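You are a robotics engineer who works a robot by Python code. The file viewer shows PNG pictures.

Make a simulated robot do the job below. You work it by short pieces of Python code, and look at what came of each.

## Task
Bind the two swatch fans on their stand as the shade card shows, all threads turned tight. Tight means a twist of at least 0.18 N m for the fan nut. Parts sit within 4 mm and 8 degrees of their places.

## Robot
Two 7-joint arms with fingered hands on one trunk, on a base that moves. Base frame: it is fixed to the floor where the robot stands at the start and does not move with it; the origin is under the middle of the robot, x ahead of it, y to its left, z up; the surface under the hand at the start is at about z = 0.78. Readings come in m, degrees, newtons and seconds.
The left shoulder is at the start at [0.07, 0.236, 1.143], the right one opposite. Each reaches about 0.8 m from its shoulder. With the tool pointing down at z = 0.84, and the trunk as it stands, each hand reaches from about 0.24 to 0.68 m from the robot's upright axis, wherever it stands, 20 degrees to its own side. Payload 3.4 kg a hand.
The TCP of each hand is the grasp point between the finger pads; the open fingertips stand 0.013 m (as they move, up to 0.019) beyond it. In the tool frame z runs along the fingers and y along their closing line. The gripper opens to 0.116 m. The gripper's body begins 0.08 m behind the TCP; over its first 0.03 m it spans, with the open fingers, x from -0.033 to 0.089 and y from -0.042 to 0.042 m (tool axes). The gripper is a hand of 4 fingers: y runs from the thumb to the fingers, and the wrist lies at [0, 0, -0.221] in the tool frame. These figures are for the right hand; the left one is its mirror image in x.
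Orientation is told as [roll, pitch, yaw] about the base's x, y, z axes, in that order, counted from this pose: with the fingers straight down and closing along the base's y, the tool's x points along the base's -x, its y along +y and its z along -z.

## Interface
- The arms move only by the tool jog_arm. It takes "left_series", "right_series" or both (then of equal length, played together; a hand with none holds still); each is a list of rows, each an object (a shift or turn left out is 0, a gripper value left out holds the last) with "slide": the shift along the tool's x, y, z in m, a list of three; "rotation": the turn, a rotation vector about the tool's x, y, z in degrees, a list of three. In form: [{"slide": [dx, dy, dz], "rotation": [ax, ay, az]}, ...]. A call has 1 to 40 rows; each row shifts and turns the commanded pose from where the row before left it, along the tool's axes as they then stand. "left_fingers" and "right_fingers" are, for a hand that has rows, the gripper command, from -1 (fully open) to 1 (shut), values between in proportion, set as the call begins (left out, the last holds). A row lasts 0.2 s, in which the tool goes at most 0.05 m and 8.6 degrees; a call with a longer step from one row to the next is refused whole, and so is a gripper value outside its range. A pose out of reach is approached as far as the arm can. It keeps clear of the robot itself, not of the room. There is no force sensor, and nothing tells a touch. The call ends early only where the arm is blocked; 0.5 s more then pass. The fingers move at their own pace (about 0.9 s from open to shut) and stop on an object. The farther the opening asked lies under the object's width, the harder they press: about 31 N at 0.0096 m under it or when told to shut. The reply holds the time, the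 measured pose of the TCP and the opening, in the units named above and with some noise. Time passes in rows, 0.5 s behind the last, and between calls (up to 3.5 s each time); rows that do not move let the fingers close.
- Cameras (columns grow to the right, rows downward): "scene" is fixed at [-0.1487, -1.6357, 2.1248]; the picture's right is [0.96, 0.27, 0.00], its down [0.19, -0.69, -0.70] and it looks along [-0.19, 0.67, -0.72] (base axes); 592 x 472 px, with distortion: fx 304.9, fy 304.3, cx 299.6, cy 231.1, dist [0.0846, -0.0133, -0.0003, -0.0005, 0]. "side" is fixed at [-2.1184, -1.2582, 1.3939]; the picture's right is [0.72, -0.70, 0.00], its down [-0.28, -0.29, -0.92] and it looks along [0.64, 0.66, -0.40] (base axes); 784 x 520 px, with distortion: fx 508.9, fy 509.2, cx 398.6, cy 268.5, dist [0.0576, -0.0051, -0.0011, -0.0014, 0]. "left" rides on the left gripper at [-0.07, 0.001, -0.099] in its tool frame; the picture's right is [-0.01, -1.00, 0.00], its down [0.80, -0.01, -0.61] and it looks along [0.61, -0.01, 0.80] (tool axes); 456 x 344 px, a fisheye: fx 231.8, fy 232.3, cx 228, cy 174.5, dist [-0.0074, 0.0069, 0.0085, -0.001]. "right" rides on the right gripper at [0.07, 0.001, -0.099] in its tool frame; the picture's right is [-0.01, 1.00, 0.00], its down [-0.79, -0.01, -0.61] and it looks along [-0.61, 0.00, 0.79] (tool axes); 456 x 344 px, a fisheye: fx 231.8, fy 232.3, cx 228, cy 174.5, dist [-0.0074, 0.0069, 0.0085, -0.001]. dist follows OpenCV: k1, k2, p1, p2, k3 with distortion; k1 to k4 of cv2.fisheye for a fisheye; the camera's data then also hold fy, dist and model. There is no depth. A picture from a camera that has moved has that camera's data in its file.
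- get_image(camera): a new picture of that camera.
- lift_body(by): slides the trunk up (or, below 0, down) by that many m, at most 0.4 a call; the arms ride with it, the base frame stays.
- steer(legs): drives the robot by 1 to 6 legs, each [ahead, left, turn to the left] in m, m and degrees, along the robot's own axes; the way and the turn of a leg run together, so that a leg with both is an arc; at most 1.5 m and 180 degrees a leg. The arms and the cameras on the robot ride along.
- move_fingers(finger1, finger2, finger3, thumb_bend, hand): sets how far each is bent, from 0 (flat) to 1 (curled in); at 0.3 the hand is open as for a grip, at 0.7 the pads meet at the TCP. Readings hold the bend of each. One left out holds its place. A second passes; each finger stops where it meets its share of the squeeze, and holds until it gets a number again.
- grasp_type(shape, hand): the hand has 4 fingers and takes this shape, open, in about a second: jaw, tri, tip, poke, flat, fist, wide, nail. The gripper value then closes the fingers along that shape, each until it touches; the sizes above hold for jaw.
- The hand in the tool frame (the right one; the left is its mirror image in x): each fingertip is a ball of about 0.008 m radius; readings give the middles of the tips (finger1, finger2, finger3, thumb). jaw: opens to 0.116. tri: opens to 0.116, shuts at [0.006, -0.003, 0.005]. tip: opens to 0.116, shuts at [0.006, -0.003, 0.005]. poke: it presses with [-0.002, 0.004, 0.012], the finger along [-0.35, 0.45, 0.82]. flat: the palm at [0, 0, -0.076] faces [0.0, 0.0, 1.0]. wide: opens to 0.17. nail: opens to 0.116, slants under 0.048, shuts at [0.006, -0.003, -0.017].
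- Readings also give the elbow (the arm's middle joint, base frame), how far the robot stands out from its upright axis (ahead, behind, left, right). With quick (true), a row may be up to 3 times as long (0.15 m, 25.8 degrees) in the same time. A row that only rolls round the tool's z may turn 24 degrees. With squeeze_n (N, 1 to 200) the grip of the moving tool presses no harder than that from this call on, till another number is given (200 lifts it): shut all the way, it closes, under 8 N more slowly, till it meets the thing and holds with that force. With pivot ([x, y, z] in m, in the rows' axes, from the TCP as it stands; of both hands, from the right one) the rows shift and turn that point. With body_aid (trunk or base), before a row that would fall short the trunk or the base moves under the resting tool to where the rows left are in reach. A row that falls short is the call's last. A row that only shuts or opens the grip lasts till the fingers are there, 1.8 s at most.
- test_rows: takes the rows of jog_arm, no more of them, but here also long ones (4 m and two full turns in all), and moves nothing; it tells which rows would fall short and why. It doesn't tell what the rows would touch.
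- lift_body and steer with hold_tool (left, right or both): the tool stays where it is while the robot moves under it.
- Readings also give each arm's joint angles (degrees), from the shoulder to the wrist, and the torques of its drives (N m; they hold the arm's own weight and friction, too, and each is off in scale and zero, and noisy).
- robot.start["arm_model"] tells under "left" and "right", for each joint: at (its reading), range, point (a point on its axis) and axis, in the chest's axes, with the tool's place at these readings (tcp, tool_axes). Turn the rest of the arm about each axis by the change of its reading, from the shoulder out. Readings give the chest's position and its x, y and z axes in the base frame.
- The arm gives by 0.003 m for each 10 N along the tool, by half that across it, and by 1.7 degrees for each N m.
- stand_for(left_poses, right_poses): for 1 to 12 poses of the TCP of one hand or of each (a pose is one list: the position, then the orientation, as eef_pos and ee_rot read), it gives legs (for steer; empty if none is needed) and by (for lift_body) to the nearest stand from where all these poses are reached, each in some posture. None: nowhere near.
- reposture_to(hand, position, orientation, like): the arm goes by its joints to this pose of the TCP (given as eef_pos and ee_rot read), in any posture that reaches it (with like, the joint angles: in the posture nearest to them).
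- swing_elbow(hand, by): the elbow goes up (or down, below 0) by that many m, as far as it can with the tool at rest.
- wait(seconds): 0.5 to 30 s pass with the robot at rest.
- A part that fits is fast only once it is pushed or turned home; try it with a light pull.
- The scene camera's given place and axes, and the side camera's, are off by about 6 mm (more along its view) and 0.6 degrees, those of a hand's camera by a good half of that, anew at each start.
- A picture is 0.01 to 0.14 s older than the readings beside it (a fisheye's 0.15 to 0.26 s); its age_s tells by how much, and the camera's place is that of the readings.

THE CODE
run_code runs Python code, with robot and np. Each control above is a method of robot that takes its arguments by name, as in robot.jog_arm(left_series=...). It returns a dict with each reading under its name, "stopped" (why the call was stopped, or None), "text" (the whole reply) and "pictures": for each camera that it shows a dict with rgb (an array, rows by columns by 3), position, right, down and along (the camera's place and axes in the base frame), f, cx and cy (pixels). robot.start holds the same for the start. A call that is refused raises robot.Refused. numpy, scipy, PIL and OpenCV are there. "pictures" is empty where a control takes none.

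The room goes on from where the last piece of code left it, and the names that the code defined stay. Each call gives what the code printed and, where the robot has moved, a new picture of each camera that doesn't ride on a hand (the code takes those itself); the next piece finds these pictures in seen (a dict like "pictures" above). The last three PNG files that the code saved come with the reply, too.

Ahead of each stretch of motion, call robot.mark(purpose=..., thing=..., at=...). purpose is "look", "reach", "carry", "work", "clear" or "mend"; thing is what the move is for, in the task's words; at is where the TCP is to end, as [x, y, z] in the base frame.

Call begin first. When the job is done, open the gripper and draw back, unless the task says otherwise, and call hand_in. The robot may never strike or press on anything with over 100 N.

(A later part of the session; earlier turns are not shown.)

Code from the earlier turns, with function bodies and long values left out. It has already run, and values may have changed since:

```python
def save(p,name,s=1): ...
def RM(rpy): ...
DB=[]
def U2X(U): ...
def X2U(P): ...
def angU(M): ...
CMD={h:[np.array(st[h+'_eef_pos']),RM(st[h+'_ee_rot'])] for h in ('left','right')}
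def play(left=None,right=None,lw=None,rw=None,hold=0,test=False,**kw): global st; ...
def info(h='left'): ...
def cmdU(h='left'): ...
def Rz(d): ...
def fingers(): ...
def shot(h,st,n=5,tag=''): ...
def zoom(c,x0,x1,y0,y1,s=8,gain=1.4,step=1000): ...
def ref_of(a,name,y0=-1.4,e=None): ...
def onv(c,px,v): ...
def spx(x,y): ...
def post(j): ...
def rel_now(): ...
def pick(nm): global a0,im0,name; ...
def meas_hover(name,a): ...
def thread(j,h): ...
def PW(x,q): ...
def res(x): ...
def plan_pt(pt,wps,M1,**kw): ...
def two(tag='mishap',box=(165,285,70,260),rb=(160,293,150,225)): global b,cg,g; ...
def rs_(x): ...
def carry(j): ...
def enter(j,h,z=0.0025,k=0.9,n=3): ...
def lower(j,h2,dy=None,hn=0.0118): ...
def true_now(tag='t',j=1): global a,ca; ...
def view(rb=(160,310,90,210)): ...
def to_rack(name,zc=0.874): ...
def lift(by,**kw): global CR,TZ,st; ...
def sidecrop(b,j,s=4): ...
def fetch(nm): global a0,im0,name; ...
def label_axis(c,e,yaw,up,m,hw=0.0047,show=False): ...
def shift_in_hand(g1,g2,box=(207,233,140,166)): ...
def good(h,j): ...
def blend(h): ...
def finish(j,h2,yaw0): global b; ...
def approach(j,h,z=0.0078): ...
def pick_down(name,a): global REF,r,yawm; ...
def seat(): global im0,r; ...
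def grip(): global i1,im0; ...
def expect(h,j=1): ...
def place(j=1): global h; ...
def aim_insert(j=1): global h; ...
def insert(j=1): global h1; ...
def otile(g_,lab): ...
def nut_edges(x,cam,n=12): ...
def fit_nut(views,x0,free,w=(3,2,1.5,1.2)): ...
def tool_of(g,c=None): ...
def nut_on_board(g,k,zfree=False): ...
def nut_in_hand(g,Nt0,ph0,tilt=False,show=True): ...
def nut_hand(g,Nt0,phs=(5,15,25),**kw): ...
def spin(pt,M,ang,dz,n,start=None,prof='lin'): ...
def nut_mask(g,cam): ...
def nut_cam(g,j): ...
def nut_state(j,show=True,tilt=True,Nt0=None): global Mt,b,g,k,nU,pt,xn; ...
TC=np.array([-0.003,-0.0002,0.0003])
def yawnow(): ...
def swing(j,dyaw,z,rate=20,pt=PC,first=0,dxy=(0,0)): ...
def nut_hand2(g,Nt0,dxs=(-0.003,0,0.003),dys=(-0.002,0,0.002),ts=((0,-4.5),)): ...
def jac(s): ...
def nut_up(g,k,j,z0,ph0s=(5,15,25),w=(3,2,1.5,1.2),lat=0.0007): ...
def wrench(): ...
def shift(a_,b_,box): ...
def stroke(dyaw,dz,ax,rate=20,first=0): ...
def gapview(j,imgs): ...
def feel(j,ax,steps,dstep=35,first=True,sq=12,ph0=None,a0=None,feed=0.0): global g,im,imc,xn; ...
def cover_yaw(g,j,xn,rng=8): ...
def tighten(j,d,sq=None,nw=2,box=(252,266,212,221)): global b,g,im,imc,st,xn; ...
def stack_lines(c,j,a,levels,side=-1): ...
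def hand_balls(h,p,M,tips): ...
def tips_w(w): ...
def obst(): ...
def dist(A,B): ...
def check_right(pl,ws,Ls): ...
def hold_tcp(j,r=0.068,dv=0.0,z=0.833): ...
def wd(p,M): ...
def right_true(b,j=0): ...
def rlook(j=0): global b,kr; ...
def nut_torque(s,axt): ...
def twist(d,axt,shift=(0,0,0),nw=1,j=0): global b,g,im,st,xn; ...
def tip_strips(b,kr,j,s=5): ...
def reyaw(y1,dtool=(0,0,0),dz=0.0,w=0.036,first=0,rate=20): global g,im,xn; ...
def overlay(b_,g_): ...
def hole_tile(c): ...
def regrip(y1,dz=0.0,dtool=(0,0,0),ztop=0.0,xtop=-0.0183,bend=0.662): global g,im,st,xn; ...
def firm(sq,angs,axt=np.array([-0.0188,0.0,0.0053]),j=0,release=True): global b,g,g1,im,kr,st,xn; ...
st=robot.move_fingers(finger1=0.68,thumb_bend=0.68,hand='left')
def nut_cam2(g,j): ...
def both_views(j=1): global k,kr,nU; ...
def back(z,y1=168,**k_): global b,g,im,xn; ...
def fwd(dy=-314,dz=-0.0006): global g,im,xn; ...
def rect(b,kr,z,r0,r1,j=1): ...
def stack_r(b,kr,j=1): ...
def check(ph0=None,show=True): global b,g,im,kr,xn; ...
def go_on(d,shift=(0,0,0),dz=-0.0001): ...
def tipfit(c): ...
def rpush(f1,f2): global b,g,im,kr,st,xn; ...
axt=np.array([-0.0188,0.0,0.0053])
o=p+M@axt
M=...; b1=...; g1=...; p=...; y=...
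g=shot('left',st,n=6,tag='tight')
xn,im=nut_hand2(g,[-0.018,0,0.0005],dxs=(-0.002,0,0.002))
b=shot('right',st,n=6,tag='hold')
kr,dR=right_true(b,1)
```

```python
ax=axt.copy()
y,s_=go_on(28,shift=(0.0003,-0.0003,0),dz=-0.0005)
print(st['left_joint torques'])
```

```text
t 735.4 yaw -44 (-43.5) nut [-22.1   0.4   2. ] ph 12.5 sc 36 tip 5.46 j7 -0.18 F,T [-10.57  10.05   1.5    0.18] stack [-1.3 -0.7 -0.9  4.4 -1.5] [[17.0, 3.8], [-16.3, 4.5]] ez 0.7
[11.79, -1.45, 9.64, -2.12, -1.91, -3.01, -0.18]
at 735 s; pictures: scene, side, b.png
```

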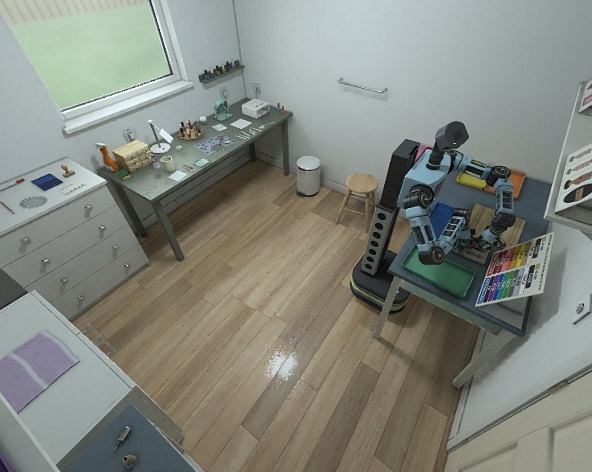

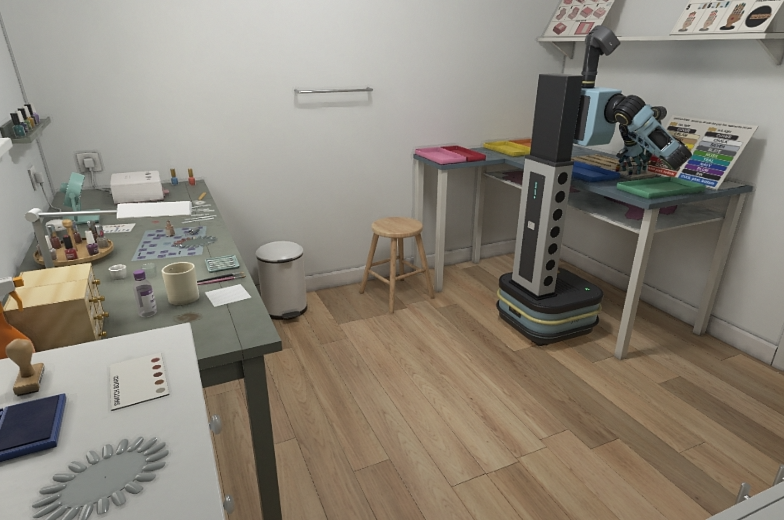

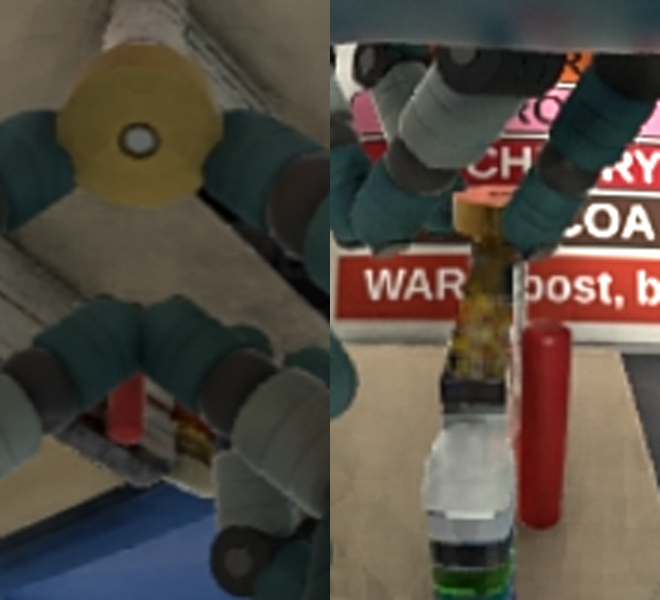

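```python
plL=swing(1,42-yawnow(),0.8455,rate=20,first=2,dxy=(0.0003,-0.0006))
B=hand_balls('right',np.array(st['right_eef_pos'])+U2X(np.array([-0.003,0,0.001])),RM(st['right_ee_rot']),st['right_fingertips'])
ds=[round(dist(hand_balls('left',p_+U2X(TC),M_,tips_w(0.038)),B)*1e3,1) for p_,M_ in plL]; print(ds)
def lookL(save_=True):
    global g,b,xn,im,kr
    g=shot('left',st,n=6,tag='tight'); xn,im=nut_hand2(g,[-0.018,0,0.0005],dxs=(-0.002,0,0.002)); print('world phase %.1f'%((xn[3]+angU(RM(st['left_ee_rot']))[2])%30),tipfit(g)[0].round(2),nut_torque(st,axt).round(2))
    b=shot('right',st,n=6,tag='hold'); kr,dR=right_true(b,1); print(stack_r(b,kr))
    save(tip_strips(b,kr,1),'b.png',1.2)
    save(np.hstack([zoom(g,150,290,70,260,3,1.3),zoom(b,150,300,40,230,3,2.0)[::-1,::-1]]),'a.png')
if min(ds)>4:
    robot.mark(purpose='reach',thing='fan nut',at=list(map(float,plL[-1][0])))
    play(plL,lw=0.038,quick=True); info(); lookL()
```

```text
[np.float64(22.4), np.float64(22.4), np.float64(18.3), np.float64(16.4), np.float64(17.3), np.float64(18.4), np.float64(16.7), np.float64(18.9)]
t 738.3 left U [ 0.5673 -0.122   0.8522] ang [ 0.2  4.8 42.1] err mm [-1.2  2.2  0.1] w 0.0394 bend [0.57, 0.57, 0.57, 0.56]
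nut in tool [-17.7  -1.5   0.6] phase 16.8 tilt [-0.3 -3.7] fit 0.17 sc 70
world phase 28.9 [219.25 136.07   6.62  -0.02  -0.55   4.46   0.85   0.79] [ 0.38  0.18 -0.07 -0.11]
right true-cmd [-2.3 -2.   0.6] ang [  0.1 -23.8   3.7] fit 0.17
[[-103.7, 30.7, 814.9], [-68.9, 32.4, 829.8], [-63.6, -47.0, 829.3], [-99.5, -49.2, 815.3]]
[-0.3  0.2  0.4  7.   0.1]
at 738 s; pictures: scene, side, b.png, a.png
```

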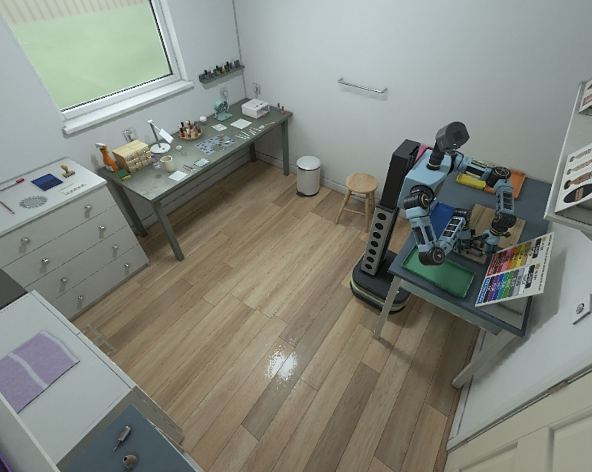

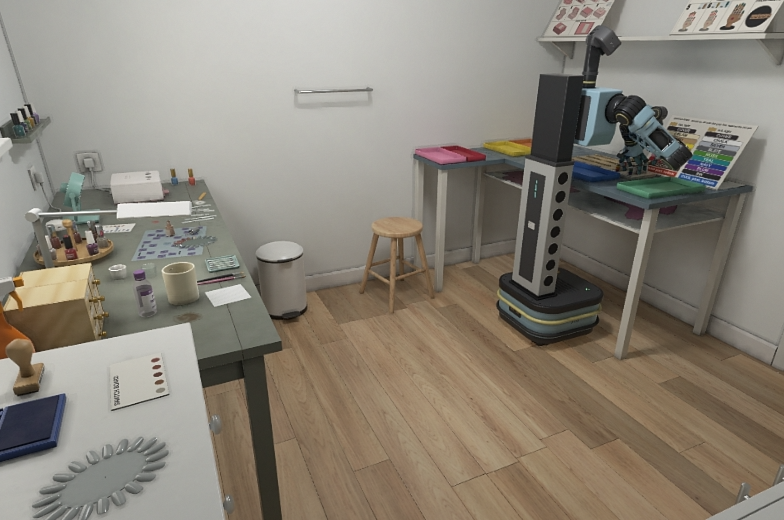

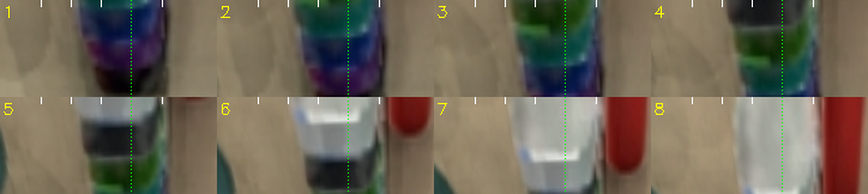

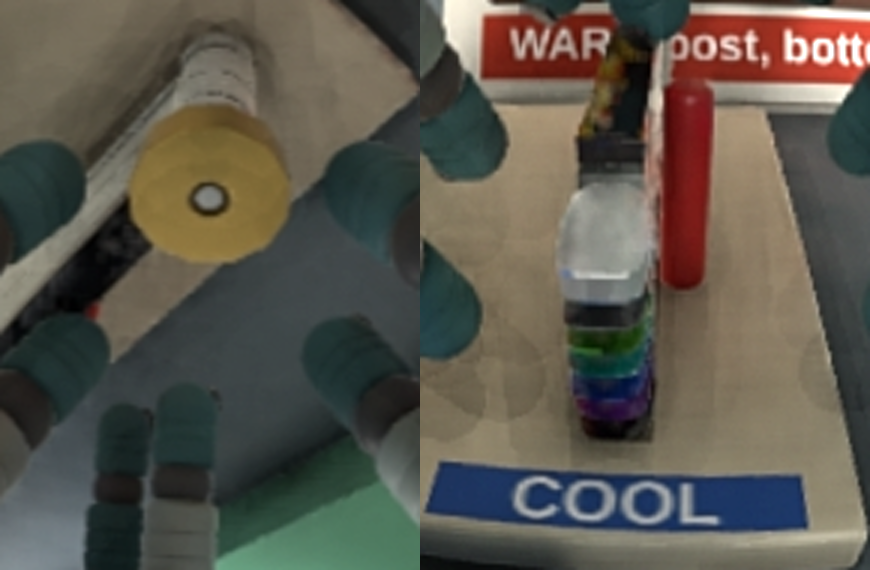

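```python
rows_=[]
for c in DB[533:]:
    if c['hand']=='left' and c['tag'] in('nut','feel','tight'):
        o=max((nut_in_hand2(c,np.array([x0,0,0.001]),ph,np.array([0,-4.])) for ph in (5,15,25) for x0 in(-0.018,-0.021)),key=lambda r:r[2]); x_=o[0]
        ya=angU(c['R'])[2]; rd=X2U(c['tcp']+c['R']@x_[:3]); cm=c['cmd']+X2U(c['R']@x_[:3])
        print(c['id'],'w%2.0f'%(c['w']*1e3),'yaw %4.0f'%ya,(x_[:3]*1e3).round(1),'wph %4.1f'%((x_[3]+ya)%30),'sc %.0f'%o[2],'read',((rd-post(1))*1e3).round(1),'cmd',((cm-post(1))*1e3).round(1))
p,M=CMD['left']; print('axis cmd',((X2U(p+M@axt)-post(1))*1e3).round(1))
```

```text
533 w42 yaw  168 [-18.1  -0.8  -0.2] wph 15.4 sc 64 read [ 3.6 -0.4  3.3] cmd [3.7 0.8 5.1]
535 w20 yaw -146 [-17.7  -0.1   0.3] wph 26.6 sc 52 read [3.9 0.9 2.4] cmd [3.9 0.7 3.9]
537 w40 yaw  168 [-18.6  -1.3  -0.5] wph 23.9 sc 72 read [4.3 0.7 3.6] cmd [3.4 1.5 4.7]
539 w19 yaw -146 [-18.3  -0.5   0.5] wph  6.8 sc 55 read [3.9 0.7 2.1] cmd [3.2 0.6 3.2]
540 w41 yaw  168 [-17.5  -0.1   1.2] wph  9.0 sc 66 read [4.1 1.5 1.3] cmd [4.4 0.  2.8]
542 w18 yaw -146 [-18.1  -0.1   1.7] wph 18.7 sc 48 read [2.5 0.2 1.8] cmd [3.6 0.4 1.8]
543 w40 yaw  168 [-18.5  -0.2   2. ] wph 22.1 sc 62 read [4.7 1.1 1.3] cmd [3.5 0.3 1.4]
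545 w16 yaw -146 [-17.9   0.2   2.7] wph  4.2 sc 40 read [ 3.9  0.2 -0.5] cmd [4.  0.4 0.1]
546 w40 yaw  168 [-18.1   0.4   2.9] wph  4.6 sc 61 read [3.3 0.8 0.7] cmd [ 3.8 -0.5  0.1]
548 w16 yaw   40 [-17.5   0.1   3. ] wph 25.4 sc 52 read [ 2.7  0.1 -0.8] cmd [ 2.6 -0.6 -0.8]
550 w16 yaw   -0 [-17.6   0.3   2.8] wph 17.3 sc 43 read [ 2.   0.4 -0.3] cmd [ 2.6 -0.2 -0.8]
552 w16 yaw  -40 [-17.2   0.2   4.2] wph  9.4 sc 44 read [ 2.3  0.6 -2.1] cmd [ 2.5  0.6 -2.2]
554 w38 yaw   45 [-19.4  -1.2   0. ] wph  7.5 sc 64 read [ 3.6 -0.7 -0.3] cmd [ 4.3 -0.2 -0.2]
556 w21 yaw    5 [-17.3  -0.    0.6] wph 28.1 sc 47 read [ 2.  -0.8 -0.9] cmd [ 2.7 -0.4 -0.6]
558 w20 yaw  -35 [-18.   -0.7   0.9] wph 25.4 sc 54 read [ 1.5  1.5 -2.1] cmd [ 3.1 -0.6 -0.9]
560 w40 yaw   36 [-18.2  -1.2   0. ] wph 24.4 sc 73 read [ 4.4 -0.6 -1.3] cmd [ 3.9 -1.8 -0.1]
563 w40 yaw   36 [-17.9  -1.6   0.6] wph 25.5 sc 74 read [ 4.3 -0.9 -1.8] cmd [ 3.8 -2.3 -0.7]
565 w40 yaw   36 [-17.8  -2.3   0.7] wph 25.7 sc 72 read [ 3.6 -0.4  0.3] cmd [ 4.2 -2.9 -0.7]
567 w40 yaw   36 [-18.1  -1.1   0.1] wph 24.9 sc 67 read [ 2.8 -0.7 -0.6] cmd [ 3.8 -1.8 -0.2]
568 w20 yaw  -16 [-19.1   0.1   2. ] wph 10.7 sc 47 read [ 1.6  1.1 -0.8] cmd [ 3.9 -0.7 -2.2]
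570 w20 yaw  -16 [-19.    0.2   2.1] wph 11.6 sc 46 read [ 1.5  1.2 -0.9] cmd [ 3.8 -0.6 -2.3]
572 w18 yaw  -44 [-22.4   0.3   1.5] wph 28.7 sc 37 read [ 1.6  0.4 -1.7] cmd [ 6.7 -3.3 -2.4]
574 w39 yaw   42 [-17.7  -1.5   0.6] wph 28.9 sc 69 read [ 2.3 -0.1 -0.9] cmd [ 3.4 -2.3 -1. ]
axis cmd [ 3.  -0.7 -5.8]
at 738 s; pictures: none, as the robot has not moved
```

```python
def firm2(sq,angs,dtool=(0,0,0),thr=0.22):
    global st,g1,b1,y
    p,M=CMD['left']; p=p+M@np.array(dtool,float); o=p+M@axt
    robot.mark(purpose='work',thing='fan nut',at=list(map(float,o-(Rz(-angs[-1])@M)@axt)))
    play([(p,M)],lw=0.012,squeeze_n=sq)
    y=nut_torque(st,axt); print(st['t'],'closed',y.round(2),fingers(),st['left_joint torques'][6]); g0=shot('left',st,n=2,tag='tight')
    if np.linalg.norm(y[:3])<9:
        play([(o-(Rz(-a_)@M)@axt,Rz(-a_)@M) for a_ in angs],quick=True)
        y=nut_torque(st,axt); print(st['t'],'twisted',y.round(2),'j7',st['left_joint torques'][6],fingers()); info()
    g1=shot('left',st,n=3,tag='tight'); b1=shot('right',st,n=3,tag='hold')
    if y[3]>thr or np.linalg.norm(y[:3])>7:
        p,M=CMD['left']; play(([(p+[0,0,0.010],M)]*4+[(p+[0,0,0.005],M)] if y[2]>8 else [])+[(p,M)],lw=0.038); info(); print('released',nut_torque(st,axt).round(2),st['left_joint torques'][6])
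    for c in (g0,g1):
        x1,_=nut_hand2(c,[-0.018,0,0.0005],dxs=(-0.002,0,0.002)); print('  wph %.1f'%((x1[3]+angU(c['R'])[2])%30))
    lookL()
firm2(15.5,(12,32,52),dtool=(0.0002,-0.0007,0.0005))
```

```text
739.5 closed [ 1.02 -0.14 -0.39 -0.09] [[17.4, 3.9], [5.1, 0.9], [-6.4, 1.0], [-18.6, 4.3]] 0.1
740.8 twisted [10.24 -3.94 -1.56  0.05] j7 -0.02 [[17.4, 3.9], [5.1, 0.9], [-6.4, 1.0], [-17.2, 4.2]]
t 740.8 left U [ 0.5673 -0.1086  0.8511] ang [ -0.1   4.7 -10.1] err mm [ 3.   0.9 -0.5] w 0.0179 bend [0.64, 0.72, 0.72, 0.62]
t 742.2 left U [ 0.5637 -0.1083  0.8518] ang [ -0.    4.9 -10.2] err mm [-0.7  1.2  0.2] w 0.0361 bend [0.57, 0.57, 0.57, 0.58]
released [ 0.93 -0.34 -1.95 -0.04] 0.04
nut in tool [-18.   -0.7   0.2] phase 16.0 tilt [-0.3 -2.5] fit 0.22 sc 54
  wph 27.8
nut in tool [-15.   -0.2   0.3] phase 17.8 tilt [ 3.9 -3.5] fit 0.19 sc 48
  wph 7.7
nut in tool [-18.4  -0.4   0. ] phase 21.5 tilt [ 0.4 -3.4] fit 0.18 sc 65
world phase 11.3 [216.8  135.37   6.99  -0.06  -0.49   4.29   0.85   0.76] [ 0.93 -0.34 -1.95 -0.04]
right true-cmd [-2.6 -1.8  0.9] ang [ -0.  -23.7   3.7] fit 0.18
[[-103.9, 31.0, 815.1], [-69.1, 32.6, 830.0], [-63.9, -46.8, 829.7], [-99.8, -48.9, 815.7]]
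[2.3 0.4 1.1 6.1 1.4]
at 742 s; pictures: scene, side, b.png, a.png
```

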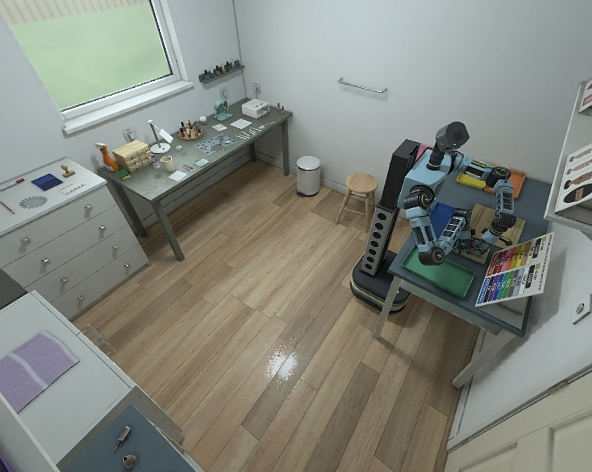

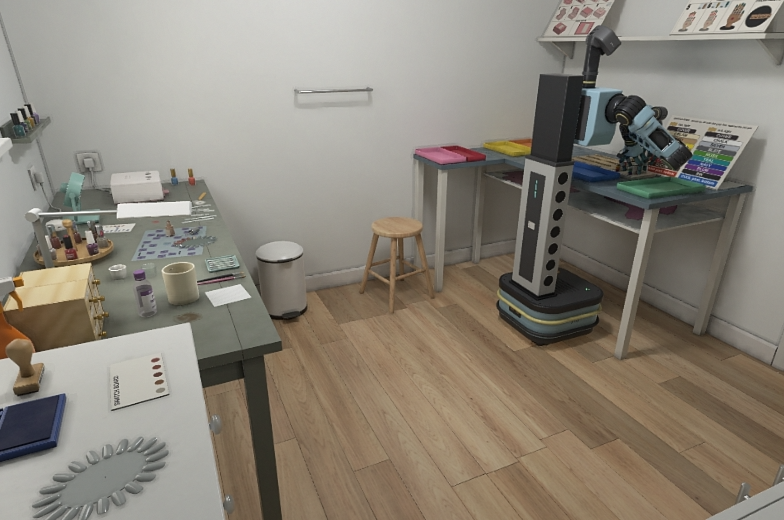

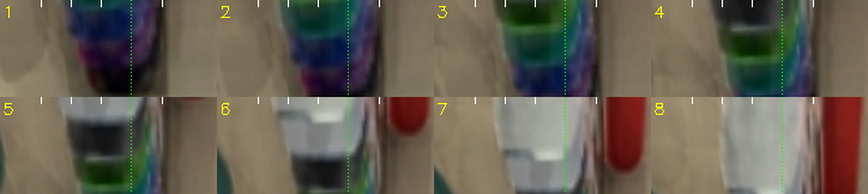

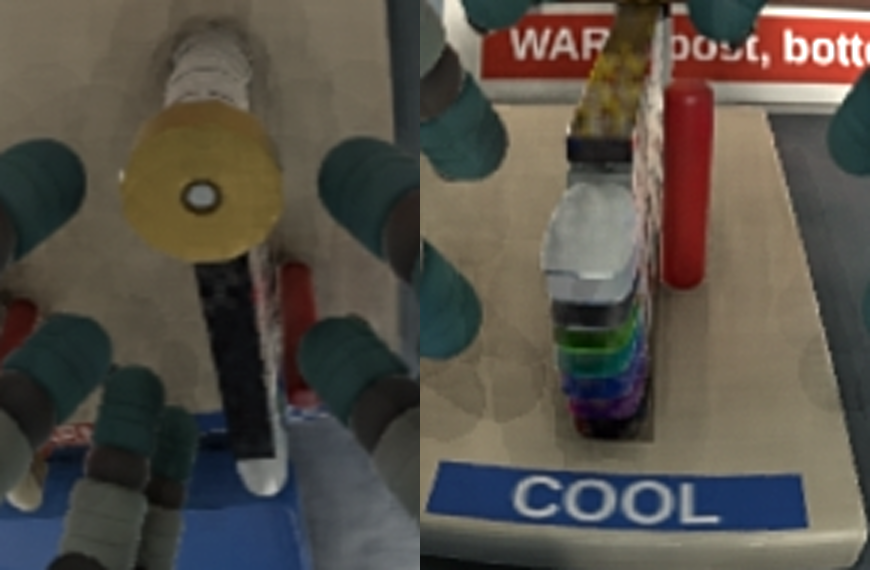

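```python
plL=swing(1,45-yawnow(),0.8452,rate=20,first=0,dxy=(0.0004,-0.0005))
robot.mark(purpose='reach',thing='fan nut',at=list(map(float,plL[-1][0])))
play(plL,quick=True); info(); lookL()
```

```text
t 743.8 left U [ 0.5694 -0.1238  0.8511] ang [-0.3  5.  45.1] err mm [ 0.2  1.  -0.7] w 0.036 bend [0.57, 0.57, 0.57, 0.58]
nut in tool [-17.3  -1.2  -0.1] phase 25.7 tilt [-0.4 -3.9] fit 0.15 sc 76
world phase 10.8 [218.56 137.35   6.7   -0.12  -0.63   4.37   0.85   0.82] [ 0.8   0.41 -0.06 -0.06]
right true-cmd [-2.3 -1.9  0.7] ang [  0.1 -23.7   3.7] fit 0.21
[[-103.7, 30.8, 814.9], [-68.9, 32.5, 829.8], [-63.6, -47.0, 829.3], [-99.5, -49.1, 815.3]]
[-1.1  0.1  1.1  5.6  1.4]
at 744 s; pictures: scene, side, b.png, a.png
```

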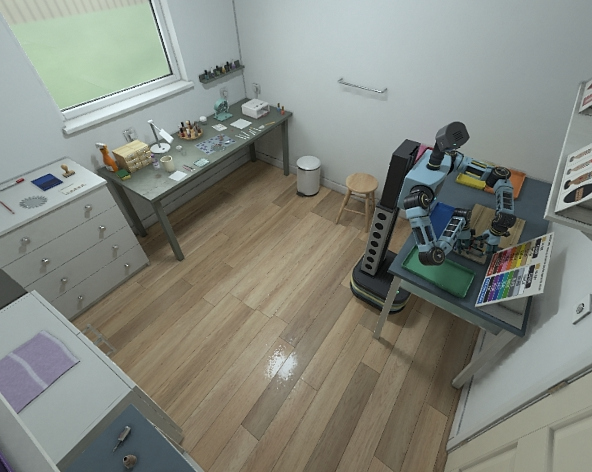

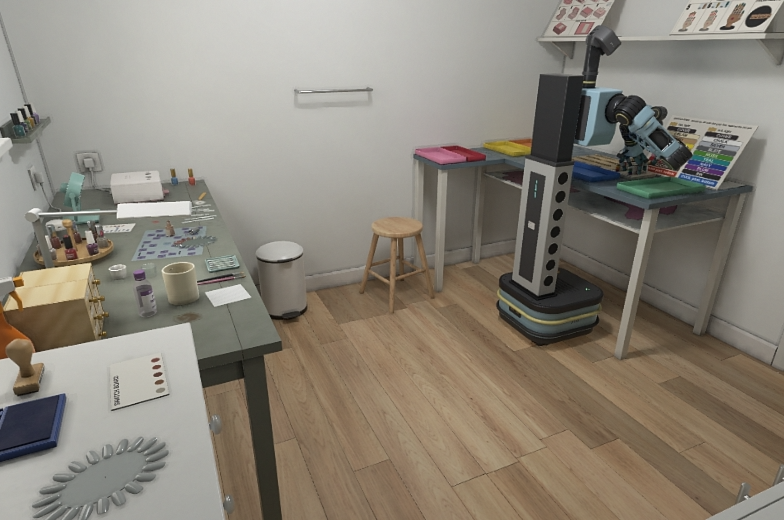

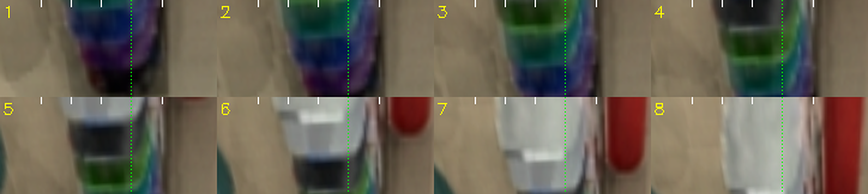

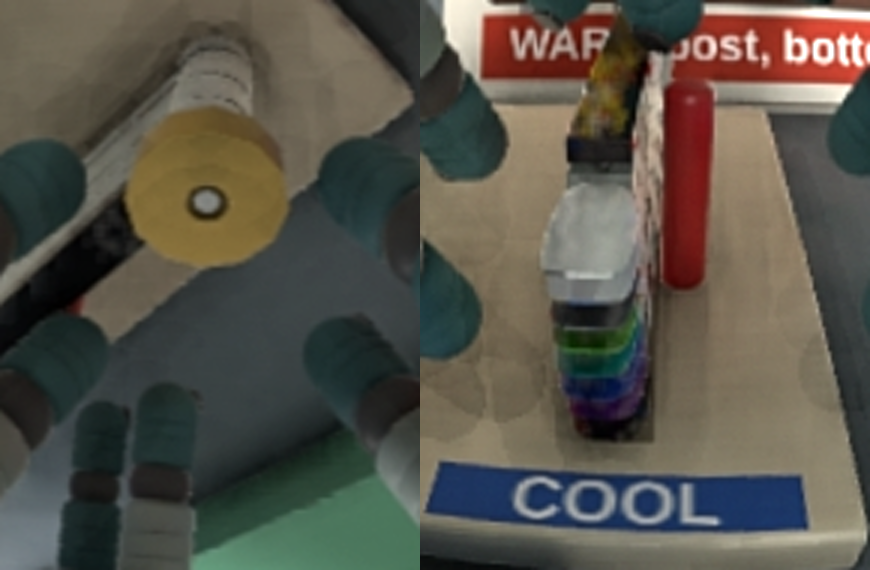

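```python
for c in DB[395:517]:
    if c['hand']=='left' and X2U(c['tcp'])[1]>-0.07 and X2U(c['tcp'])[0]>0.55 and c['tcp'][2]<0.866:
        o=max((nut_in_hand2(c,np.array([x0,0,z0]),ph,np.array([0,-4.])) for ph in (5,15,25) for x0 in(-0.016,-0.0185,-0.021) for z0 in (0.002,)),key=lambda r:r[2]); x_=o[0]
        ya=angU(c['R'])[2]; rd=X2U(c['tcp']+c['R']@x_[:3])
        try: tf=tipfit(c)[0][3:5].round(2)
        except Exception: tf=None
        print(c['id'],c['tag'],'w%2.0f'%(c['w']*1e3),'yaw %4.0f'%ya,(x_[:3]*1e3).round(1),'wph %4.1f'%((x_[3]+ya)%30),'sc %.0f'%o[2],'z %.1f'%((rd[2]-0.851)*1e3),tf)
```

```text
396 nut w18 yaw  174 [-18.1   0.3   0.3] wph  9.8 sc 60 z 3.1 [ 0.28 -5.  ]
397 nut w17 yaw -140 [-17.7   0.2   0.4] wph  0.8 sc 52 z 2.0 [ 1.29 -3.36]
399 nut w40 yaw  174 [-19.1  -0.    0.8] wph 29.5 sc 70 z 0.6 [ 1.09 -5.  ]
400 nut w20 yaw -140 [-18.7  -0.8  -0.1] wph 14.9 sc 50 z 1.8 [ 0.42 -1.85]
402 nut w41 yaw  174 [-17.6  -0.4   2. ] wph 18.6 sc 64 z 0.5 [ 0.74 -1.74]
403 nut w19 yaw -140 [-17.5  -1.    2. ] wph  4.5 sc 51 z -0.5 [ 0.26 -0.39]
405 nut w41 yaw  174 [-18.5  -0.4   1.5] wph  4.6 sc 66 z 0.7 [ 0.49 -0.75]
406 feel w20 yaw  136 [-18.5   0.3   1.9] wph 28.0 sc 45 z 1.0 [ 1.18 -1.58]
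407 feel w20 yaw   97 [-17.9   0.2   3. ] wph 18.2 sc 53 z -0.2 [ 0.49 -5.  ]
408 feel w20 yaw   58 [-17.8  -0.    2.9] wph 10.7 sc 56 z -1.2 [-0.69 -0.99]
409 feel w18 yaw   19 [-20.8   0.3   3.3] wph  3.4 sc 42 z -1.3 [-0.05 -0.88]
410 feel w18 yaw   -1 [-20.6  -0.2   2.9] wph 11.1 sc 46 z -1.3 [-0.31 -0.78]
411 feel w18 yaw  -36 [-17.8   0.1   2.7] wph  9.6 sc 54 z 0.4 [-0.54 -0.51]
412 feel w18 yaw  -71 [-17.7  -0.3   2.6] wph  7.5 sc 47 z -0.8 None
414 feel w18 yaw  -71 [-17.7  -0.2   2.6] wph  5.4 sc 48 z -0.8 [ 0.32 -5.  ]
415 tight w18 yaw  -83 [-17.3   0.3   2.3] wph  0.2 sc 57 z 0.1 [-0.06 -0.44]
417 tight w18 yaw  -83 [-17.3   0.3   2.3] wph  0.2 sc 56 z 0.1 [-0.07 -0.44]
421 tight w13 yaw  -83 [-18.5  -0.    7.5] wph 13.6 sc 38 z 2.1 None
422 tight w13 yaw  -83 [-18.6   0.    7.2] wph 13.9 sc 39 z 2.3 None
423 tight w41 yaw   24 [-18.   -0.6  -0.3] wph 15.3 sc 66 z -0.1 [-0.26 -0.19]
424 tight w16 yaw   10 [-18.4   0.3   3.2] wph 17.4 sc 40 z -0.4 None
426 tight w16 yaw   10 [-18.9   1.1   9.8] wph 12.4 sc 34 z -7.0 None
428 tight w39 yaw   10 [-17.7  -0.1  -0.4] wph 16.7 sc 60 z 0.3 [-0.35 -0.41]
431 tight w39 yaw   10 [-17.7   0.8  -0.9] wph 19.1 sc 58 z -1.5 [-0.63 -0.71]
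432 tight w19 yaw   10 [-18.2   2.1  -3.9] wph 13.5 sc 39 z -1.4 [-0.11 -0.52]
434 tight w19 yaw  -12 [-19.8   2.   -5.4] wph 16.5 sc 51 z -0.9 [-0.74 -0.22]
436 tight w41 yaw   40 [-19.   -0.1   0.5] wph 17.9 sc 70 z -1.2 [-0.44 -0.53]
438 tight w20 yaw   25 [-20.6  -0.3   1.1] wph 17.4 sc 47 z -1.5 [-0.25 -0.45]
440 tight w36 yaw   40 [-17.1  -0.6   1.5] wph 15.9 sc 73 z -0.6 [-0.45 -0.53]
441 tight w21 yaw   23 [-12.6   0.1   9.1] wph 19.0 sc 31 z -10.0 [-0.45 -0.31]
443 tight w36 yaw   42 [-18.   -0.4  -0.7] wph 13.1 sc 75 z -0.9 [-0.53 -0.56]
445 tight w18 yaw  -10 [-17.6   0.3   1.1] wph 12.1 sc 45 z -0.9 [-0.28  0.14]
447 tight w40 yaw  -10 [-17.3   0.1   1.1] wph 12.0 sc 72 z 0.9 [-0.65 -0.39]
451 tight w40 yaw  -10 [-17.4  -1.1   1.4] wph 13.5 sc 68 z -0.2 [-0.53 -0.3 ]
452 tight w15 yaw   42 [-21.7   0.    1.6] wph 16.0 sc 46 z -2.4 [-0.03 -0.42]
454 tight w39 yaw   42 [-18.3  -0.9   0.7] wph 12.0 sc 72 z -1.7 [-0.24 -0.35]
456 tight w34 yaw  -14 [-18.4   1.3  -1. ] wph 12.8 sc 68 z -0.5 [-0.41 -0.17]
457 tight w13 yaw   42 [-19.2   0.1   1.3] wph 12.6 sc 54 z -1.3 [-0.11 -0.46]
459 tight w40 yaw   42 [-18.3  -1.2   1.7] wph 13.4 sc 75 z -1.0 [-0.18 -0.49]
462 tight w40 yaw   42 [-18.3  -1.2   1.6] wph 13.2 sc 75 z -1.0 [-0.27 -0.45]
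464 tight w40 yaw   42 [-19.4  -0.4   1.8] wph 13.2 sc 69 z -1.6 [-0.42 -0.49]
467 tight w40 yaw   42 [-19.   -0.7   1.7] wph  0.8 sc 68 z -0.9 [-0.33 -0.48]
468 tight w40 yaw   42 [-19.1  -0.6   1.4] wph  2.4 sc 73 z -0.7 [-0.25 -0.43]
471 tight w40 yaw   42 [-19.6   0.2   1.3] wph  2.9 sc 75 z -0.1 [-0.29 -0.5 ]
472 tight w40 yaw   42 [-17.7  -0.    1.2] wph  1.8 sc 76 z -1.2 [-0.29 -0.53]
473 tight w12 yaw   28 [-17.8   0.4   9.2] wph  4.5 sc 34 z 0.1 None
475 tight w38 yaw   28 [-19.2  -0.7   9.7] wph  5.7 sc 65 z 0.7 [-0.25 -0.29]
477 tight w40 yaw   45 [-17.1   0.1  -0.3] wph  7.2 sc 73 z -0.8 [-0.23 -0.55]
479 tight w20 yaw   45 [-18.2   0.1   3.4] wph 20.1 sc 51 z -1.9 [-0.44 -0.5 ]
480 tight w20 yaw   35 [-18.    0.    2.4] wph 14.1 sc 50 z -1.0 [-0.41 -0.4 ]
482 tight w20 yaw   15 [-21.1   0.3   2.6] wph 24.3 sc 43 z -0.3 [-0.35 -0.42]
484 tight w20 yaw   -5 [-18.5   1.5   3.2] wph  7.6 sc 49 z -0.5 [-0.72 -0.22]
486 tight w20 yaw  -25 [-18.    1.1   4.1] wph 15.4 sc 46 z -1.7 [-0.4   0.08]
488 tight w20 yaw  -45 [-20.9   0.9   3.1] wph 25.1 sc 47 z -0.7 [-0.18  0.26]
490 tight w39 yaw   50 [-18.2  -0.4  -0.1] wph 25.6 sc 63 z -0.5 [-0.15 -0.26]
491 tight w20 yaw   50 [-17.7   0.    2.6] wph 26.1 sc 48 z -1.2 [-0.38 -0.54]
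492 tight w20 yaw   26 [-19.    0.7   2. ] wph  7.2 sc 51 z -1.1 [-0.16 -0.15]
494 tight w20 yaw    2 [-21.4   0.8   1.8] wph 14.2 sc 49 z -1.4 [-0.29 -0.12]
496 tight w20 yaw  -22 [-20.7   1.6   3. ] wph 29.7 sc 49 z -1.5 [-0.38  0.04]
498 tight w36 yaw   44 [-18.7   0.6  -0.1] wph  0.1 sc 71 z -0.8 [-0.11 -0.04]
499 tight w14 yaw   44 [-21.9  -0.2   2. ] wph  7.0 sc 28 z 8.6 None
500 tight w38 yaw   44 [-19.1   1.    1.6] wph  6.6 sc 76 z -2.8 [-0.09 -0.23]
502 tight w38 yaw   44 [-18.3   0.6  -0.8] wph  8.2 sc 76 z -2.0 [-0.31 -0.14]
503 tight w20 yaw   44 [-17.9   0.3  -1. ] wph  7.6 sc 59 z -1.9 [-0.25 -0.38]
504 tight w15 yaw   32 [-19.7  -0.2  10.2] wph 29.4 sc 38 z -2.4 None
506 tight w38 yaw   32 [-18.1   0.2   2.5] wph 28.4 sc 68 z -3.2 [-0.27 -0.06]
510 tight w38 yaw   32 [-18.4   0.4   0.6] wph  0.0 sc 65 z -1.5 [-0.35 -0.44]
513 tight w38 yaw   32 [-18.5   0.5   0.1] wph  0.3 sc 73 z -0.9 [-0.36 -0.44]
514 tight w18 yaw  -20 [-16.9   0.3   0.4] wph  0.2 sc 50 z -2.0 [-0.42 -0.04]
515 tight w37 yaw  -20 [-17.2   0.4   0.3] wph  1.1 sc 66 z -1.8 [-0.22 -0.42]
at 744 s; pictures: none, as the robot has not moved
```

```python
firm2(15,(12,32,52),dtool=(0.0009,-0.0006,0.0))
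```

```text
744.7 closed [ 1.81 -0.71 -1.81  0.08] [[17.9, 4.8], [6.1, -0.3], [-6.0, 0.2], [-18.5, 4.2]] -0.04
746.0 twisted [ 1.53  0.13 -0.56  0.07] j7 -0.07 [[17.9, 4.8], [6.1, -0.3], [-6.0, 0.2], [-18.5, 4.2]]
t 746.0 left U [ 0.5633 -0.1097  0.8514] ang [-0.1  4.9 -6.9] err mm [-0.5  1.1 -0.5] w 0.0218 bend [0.63, 0.72, 0.72, 0.62]
nut in tool [-17.7  -0.7   0.8] phase 25.3 tilt [-0.7 -3.3] fit 0.15 sc 55
  wph 10.3
nut in tool [-17.5   0.   -0.1] phase 17.3 tilt [ 1.9 -3.4] fit 0.14 sc 53
  wph 10.4
nut in tool [-17.5   0.   -0.1] phase 17.8 tilt [ 2.2 -3.3] fit 0.12 sc 53
world phase 10.9 [216.47 137.3    6.87  -0.09  -0.43   4.51   0.82   0.89] [ 1.53  0.13 -0.56  0.07]
right true-cmd [-2.1 -1.8  0.6] ang [ -0.  -23.7   3.7] fit 0.20
[[-103.5, 30.9, 814.8], [-68.6, 32.6, 829.7], [-63.4, -46.9, 829.3], [-99.3, -49.0, 815.4]]
[ 2.8 -0.1  1.5  6.2  1.2]
at 746 s; pictures: scene, side, b.png, a.png
```

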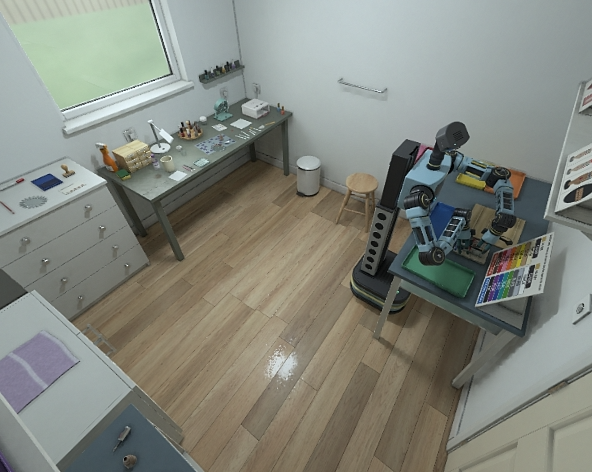

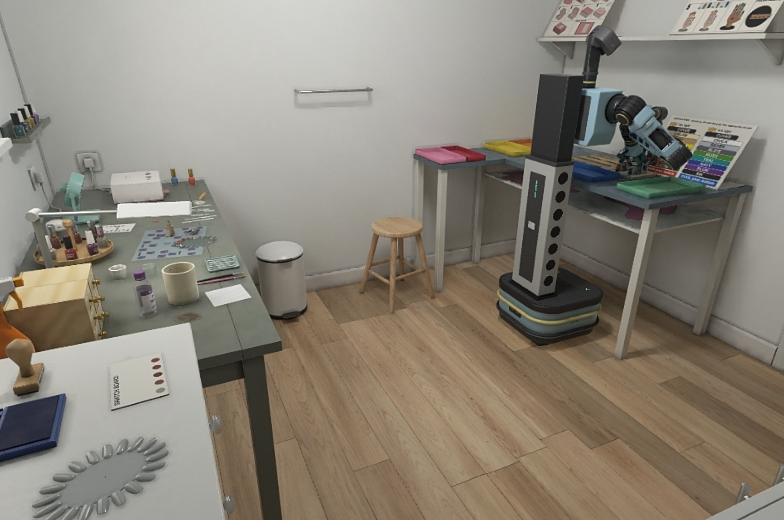

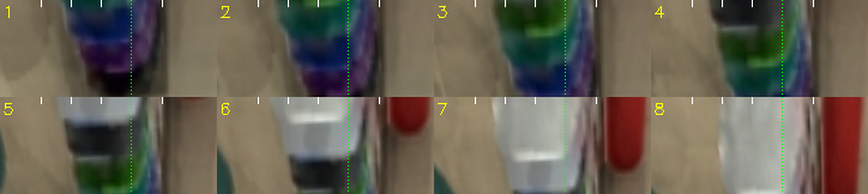

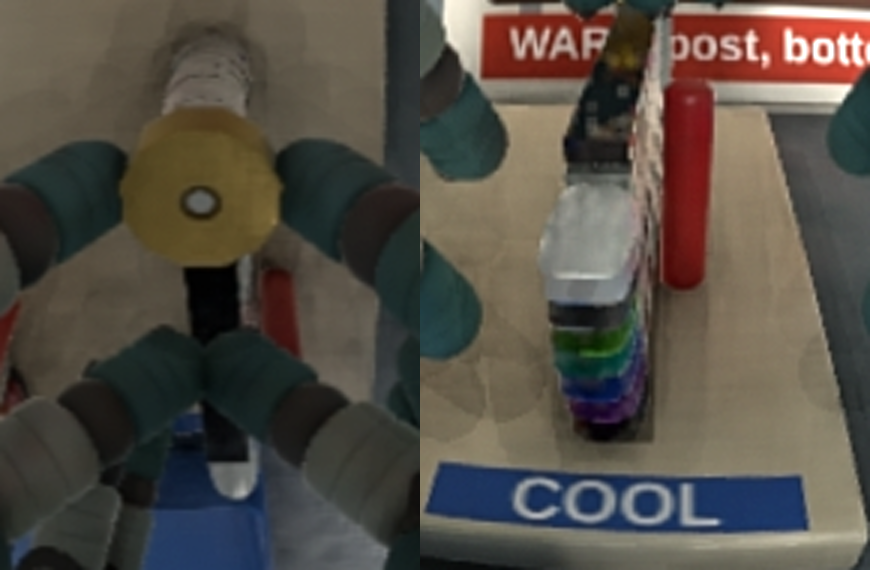

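```python
p,M=CMD['left']; o=p+M@axt
robot.mark(purpose='work',thing='fan nut',at=list(map(float,o-(Rz(-36)@M)@axt)))
GS=[]
for i,angs in enumerate([(8,20),(28,),(36,)]):
    play([(o-(Rz(-a_)@M)@axt,Rz(-a_)@M) for a_ in angs],quick=True,**(dict(squeeze_n=21) if i==0 else {}))
    y=nut_torque(st,axt); print(st['t'],'yaw %.1f cmd %.1f'%(angU(RM(st['left_ee_rot']))[2],yawnow()),y.round(2),'j7',st['left_joint torques'][6],fingers()[::3],'err',((X2U(st['left_eef_pos'])-cmdU())*1e3).round(1))
    GS.append(shot('left',st,n=2,tag='tight'))
    if np.linalg.norm(y[:3])>8 or y[3]>0.3 or st['stopped']: break
p,M=CMD['left']; play(([(p+[0,0,0.010],M)]*4+[(p+[0,0,0.005],M)] if y[2]>8 else [])+[(p,M)],lw=0.038); info(); print('released',nut_torque(st,axt).round(2),st['left_joint torques'][6])
for c in GS:
    x1,_=nut_hand2(c,[-0.018,0,0.0005],dxs=(-0.003,0,0.003)); print('  wph %.1f'%((x1[3]+angU(c['R'])[2])%30))
lookL()
```

```text
747.1 yaw -26.8 cmd -27.0 [-0.45 -0.72 -1.73  0.07] j7 -0.05 [[17.0, 3.8], [-16.5, 3.4]] err [-1.   2.3 -0.1]
747.9 yaw -34.8 cmd -35.0 [0.94 0.38 0.56 0.19] j7 -0.2 [[17.0, 3.8], [-15.9, 4.0]] err [0.1 3.1 0.7]
748.7 yaw -42.5 cmd -43.0 [0.69 0.9  1.41 0.36] j7 -0.38 [[18.1, 2.9], [-17.1, 3.9]] err [ 0.1  2.  -0.6]
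t 750.0 left U [ 0.5686 -0.0988  0.851 ] ang [  0.2   4.8 -43.1] err mm [ 0.   1.7 -0.9] w 0.0374 bend [0.57, 0.58, 0.58, 0.57]
released [ 1.05 -0.29 -0.65 -0.03] 0.02
nut in tool [-17.9  -0.    0.5] phase 5.5 tilt [ 0.3 -2.5] fit 0.15 sc 53
  wph 8.7
nut in tool [-17.8   0.4   0.1] phase 11.3 tilt [ 1.6 -3.5] fit 0.16 sc 47
  wph 6.5
nut in tool [-18.2   0.5   0.3] phase 21.2 tilt [ 0.3 -3. ] fit 0.18 sc 52
  wph 8.7
nut in tool [-18.2   1.   -0.2] phase 22.2 tilt [-0.1 -3.1] fit 0.15 sc 74
world phase 9.1 [213.59 136.07   6.71   0.08  -0.3    4.69   0.83   0.92] [ 1.05 -0.29 -0.65 -0.03]
right true-cmd [-2.4 -1.8  0.8] ang [ -0.1 -23.7   3.7] fit 0.19
[[-103.8, 31.0, 815.0], [-68.9, 32.6, 829.9], [-63.7, -46.8, 829.6], [-99.7, -48.9, 815.6]]
[3.  0.  1.4 4.8 1.9]
at 750 s; pictures: scene, side, b.png, a.png
```

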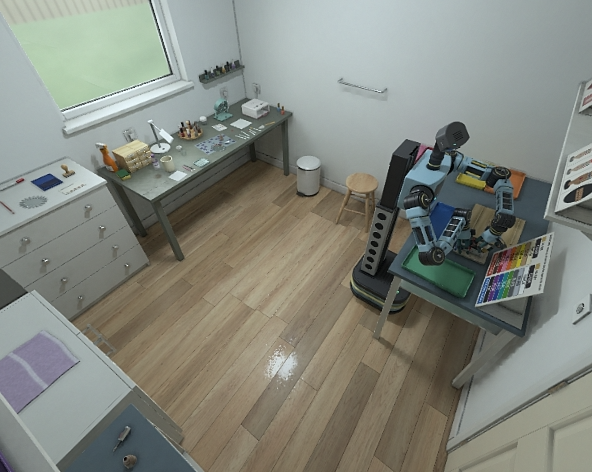

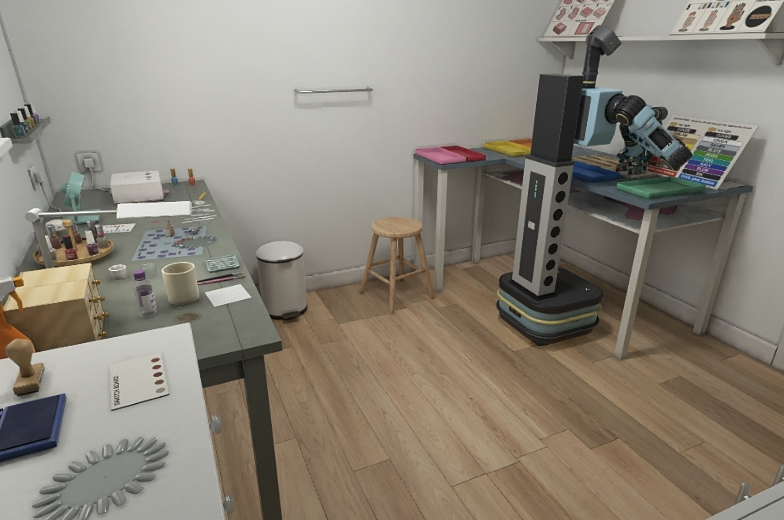

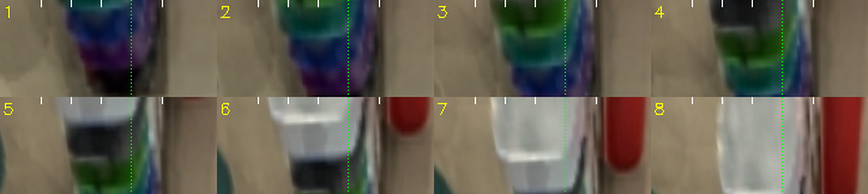

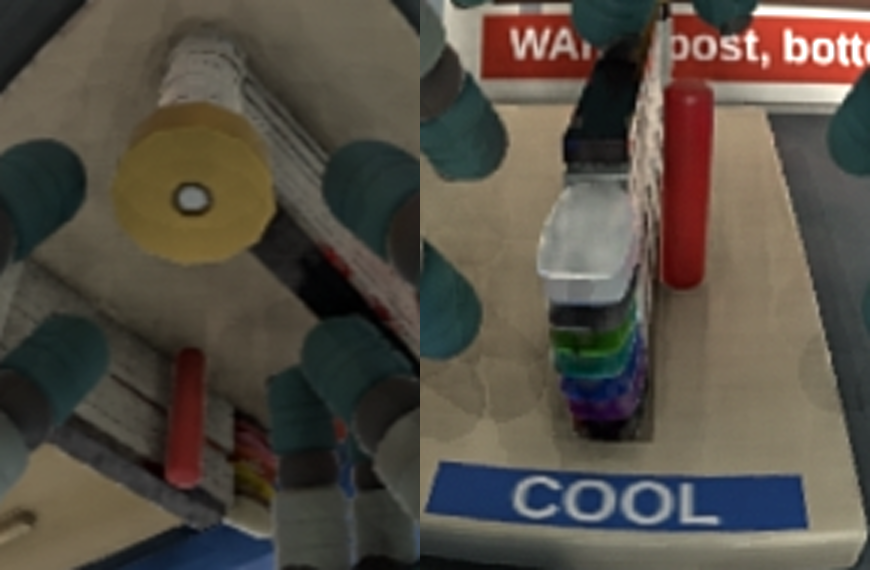

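```python
plL=swing(1,12-yawnow(),0.8452,rate=20,first=0,dxy=(0.0003,-0.0006))
robot.mark(purpose='reach',thing='fan nut',at=list(map(float,plL[-1][0])))
play(plL,quick=True); info(); lookL()
robot.mark(purpose='work',thing='swatch sticks of the COOL fan',at=list(map(float,CMD['right'][0])))
rpush(0.656,0.697)
```

```text
t 752.0 left U [ 0.5633 -0.1142  0.85  ] ang [ 0.   4.7 12. ] err mm [-0.7  1.4 -1.8] w 0.0378 bend [0.57, 0.57, 0.57, 0.57]
nut in tool [-18.8  -0.6  -0.4] phase 27.5 tilt [-0.8 -4.1] fit 0.17 sc 61
world phase 9.5 [217.45 135.     7.19   0.14  -0.67   4.47   0.82   0.7 ] [ 0.48  0.39 -0.91 -0.1 ]
right true-cmd [-2.3 -1.8  0.9] ang [ -0.1 -23.7   3.7] fit 0.23
[[-103.7, 30.9, 815.0], [-68.9, 32.6, 829.9], [-63.6, -46.9, 829.6], [-99.6, -49.0, 815.6]]
[3.1 0.2 1.4 5.8 1.9]
753.5 None [0.61, 0.62, 0.47, 0.48] [[19.2, 21.2, 4.9], [-19.2, 19.2, 7.0]] [7.33, 0.48, 4.62, 2.91, -0.46, 0.17, -0.07]
right true-cmd [-2.3 -2.3  0.2] ang [  0.5 -23.8   3.6] fit 0.16
[[-102.9, 12.5, 813.8], [-66.8, 12.8, 827.4], [-63.4, -47.3, 828.6], [-99.4, -49.4, 814.5]]
[ 0.8 -1.7  0.5 -2.1  0.9]
nut in tool [-18.6  -0.9   0.3] phase 29.9 tilt [-0.7 -3.5] fit 0.19 sc 64
world phase 11.8 [218.19 134.79   7.04   0.08  -0.53   4.39   0.83   0.74]
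at 754 s; pictures: scene, side, b.png, a.png
```

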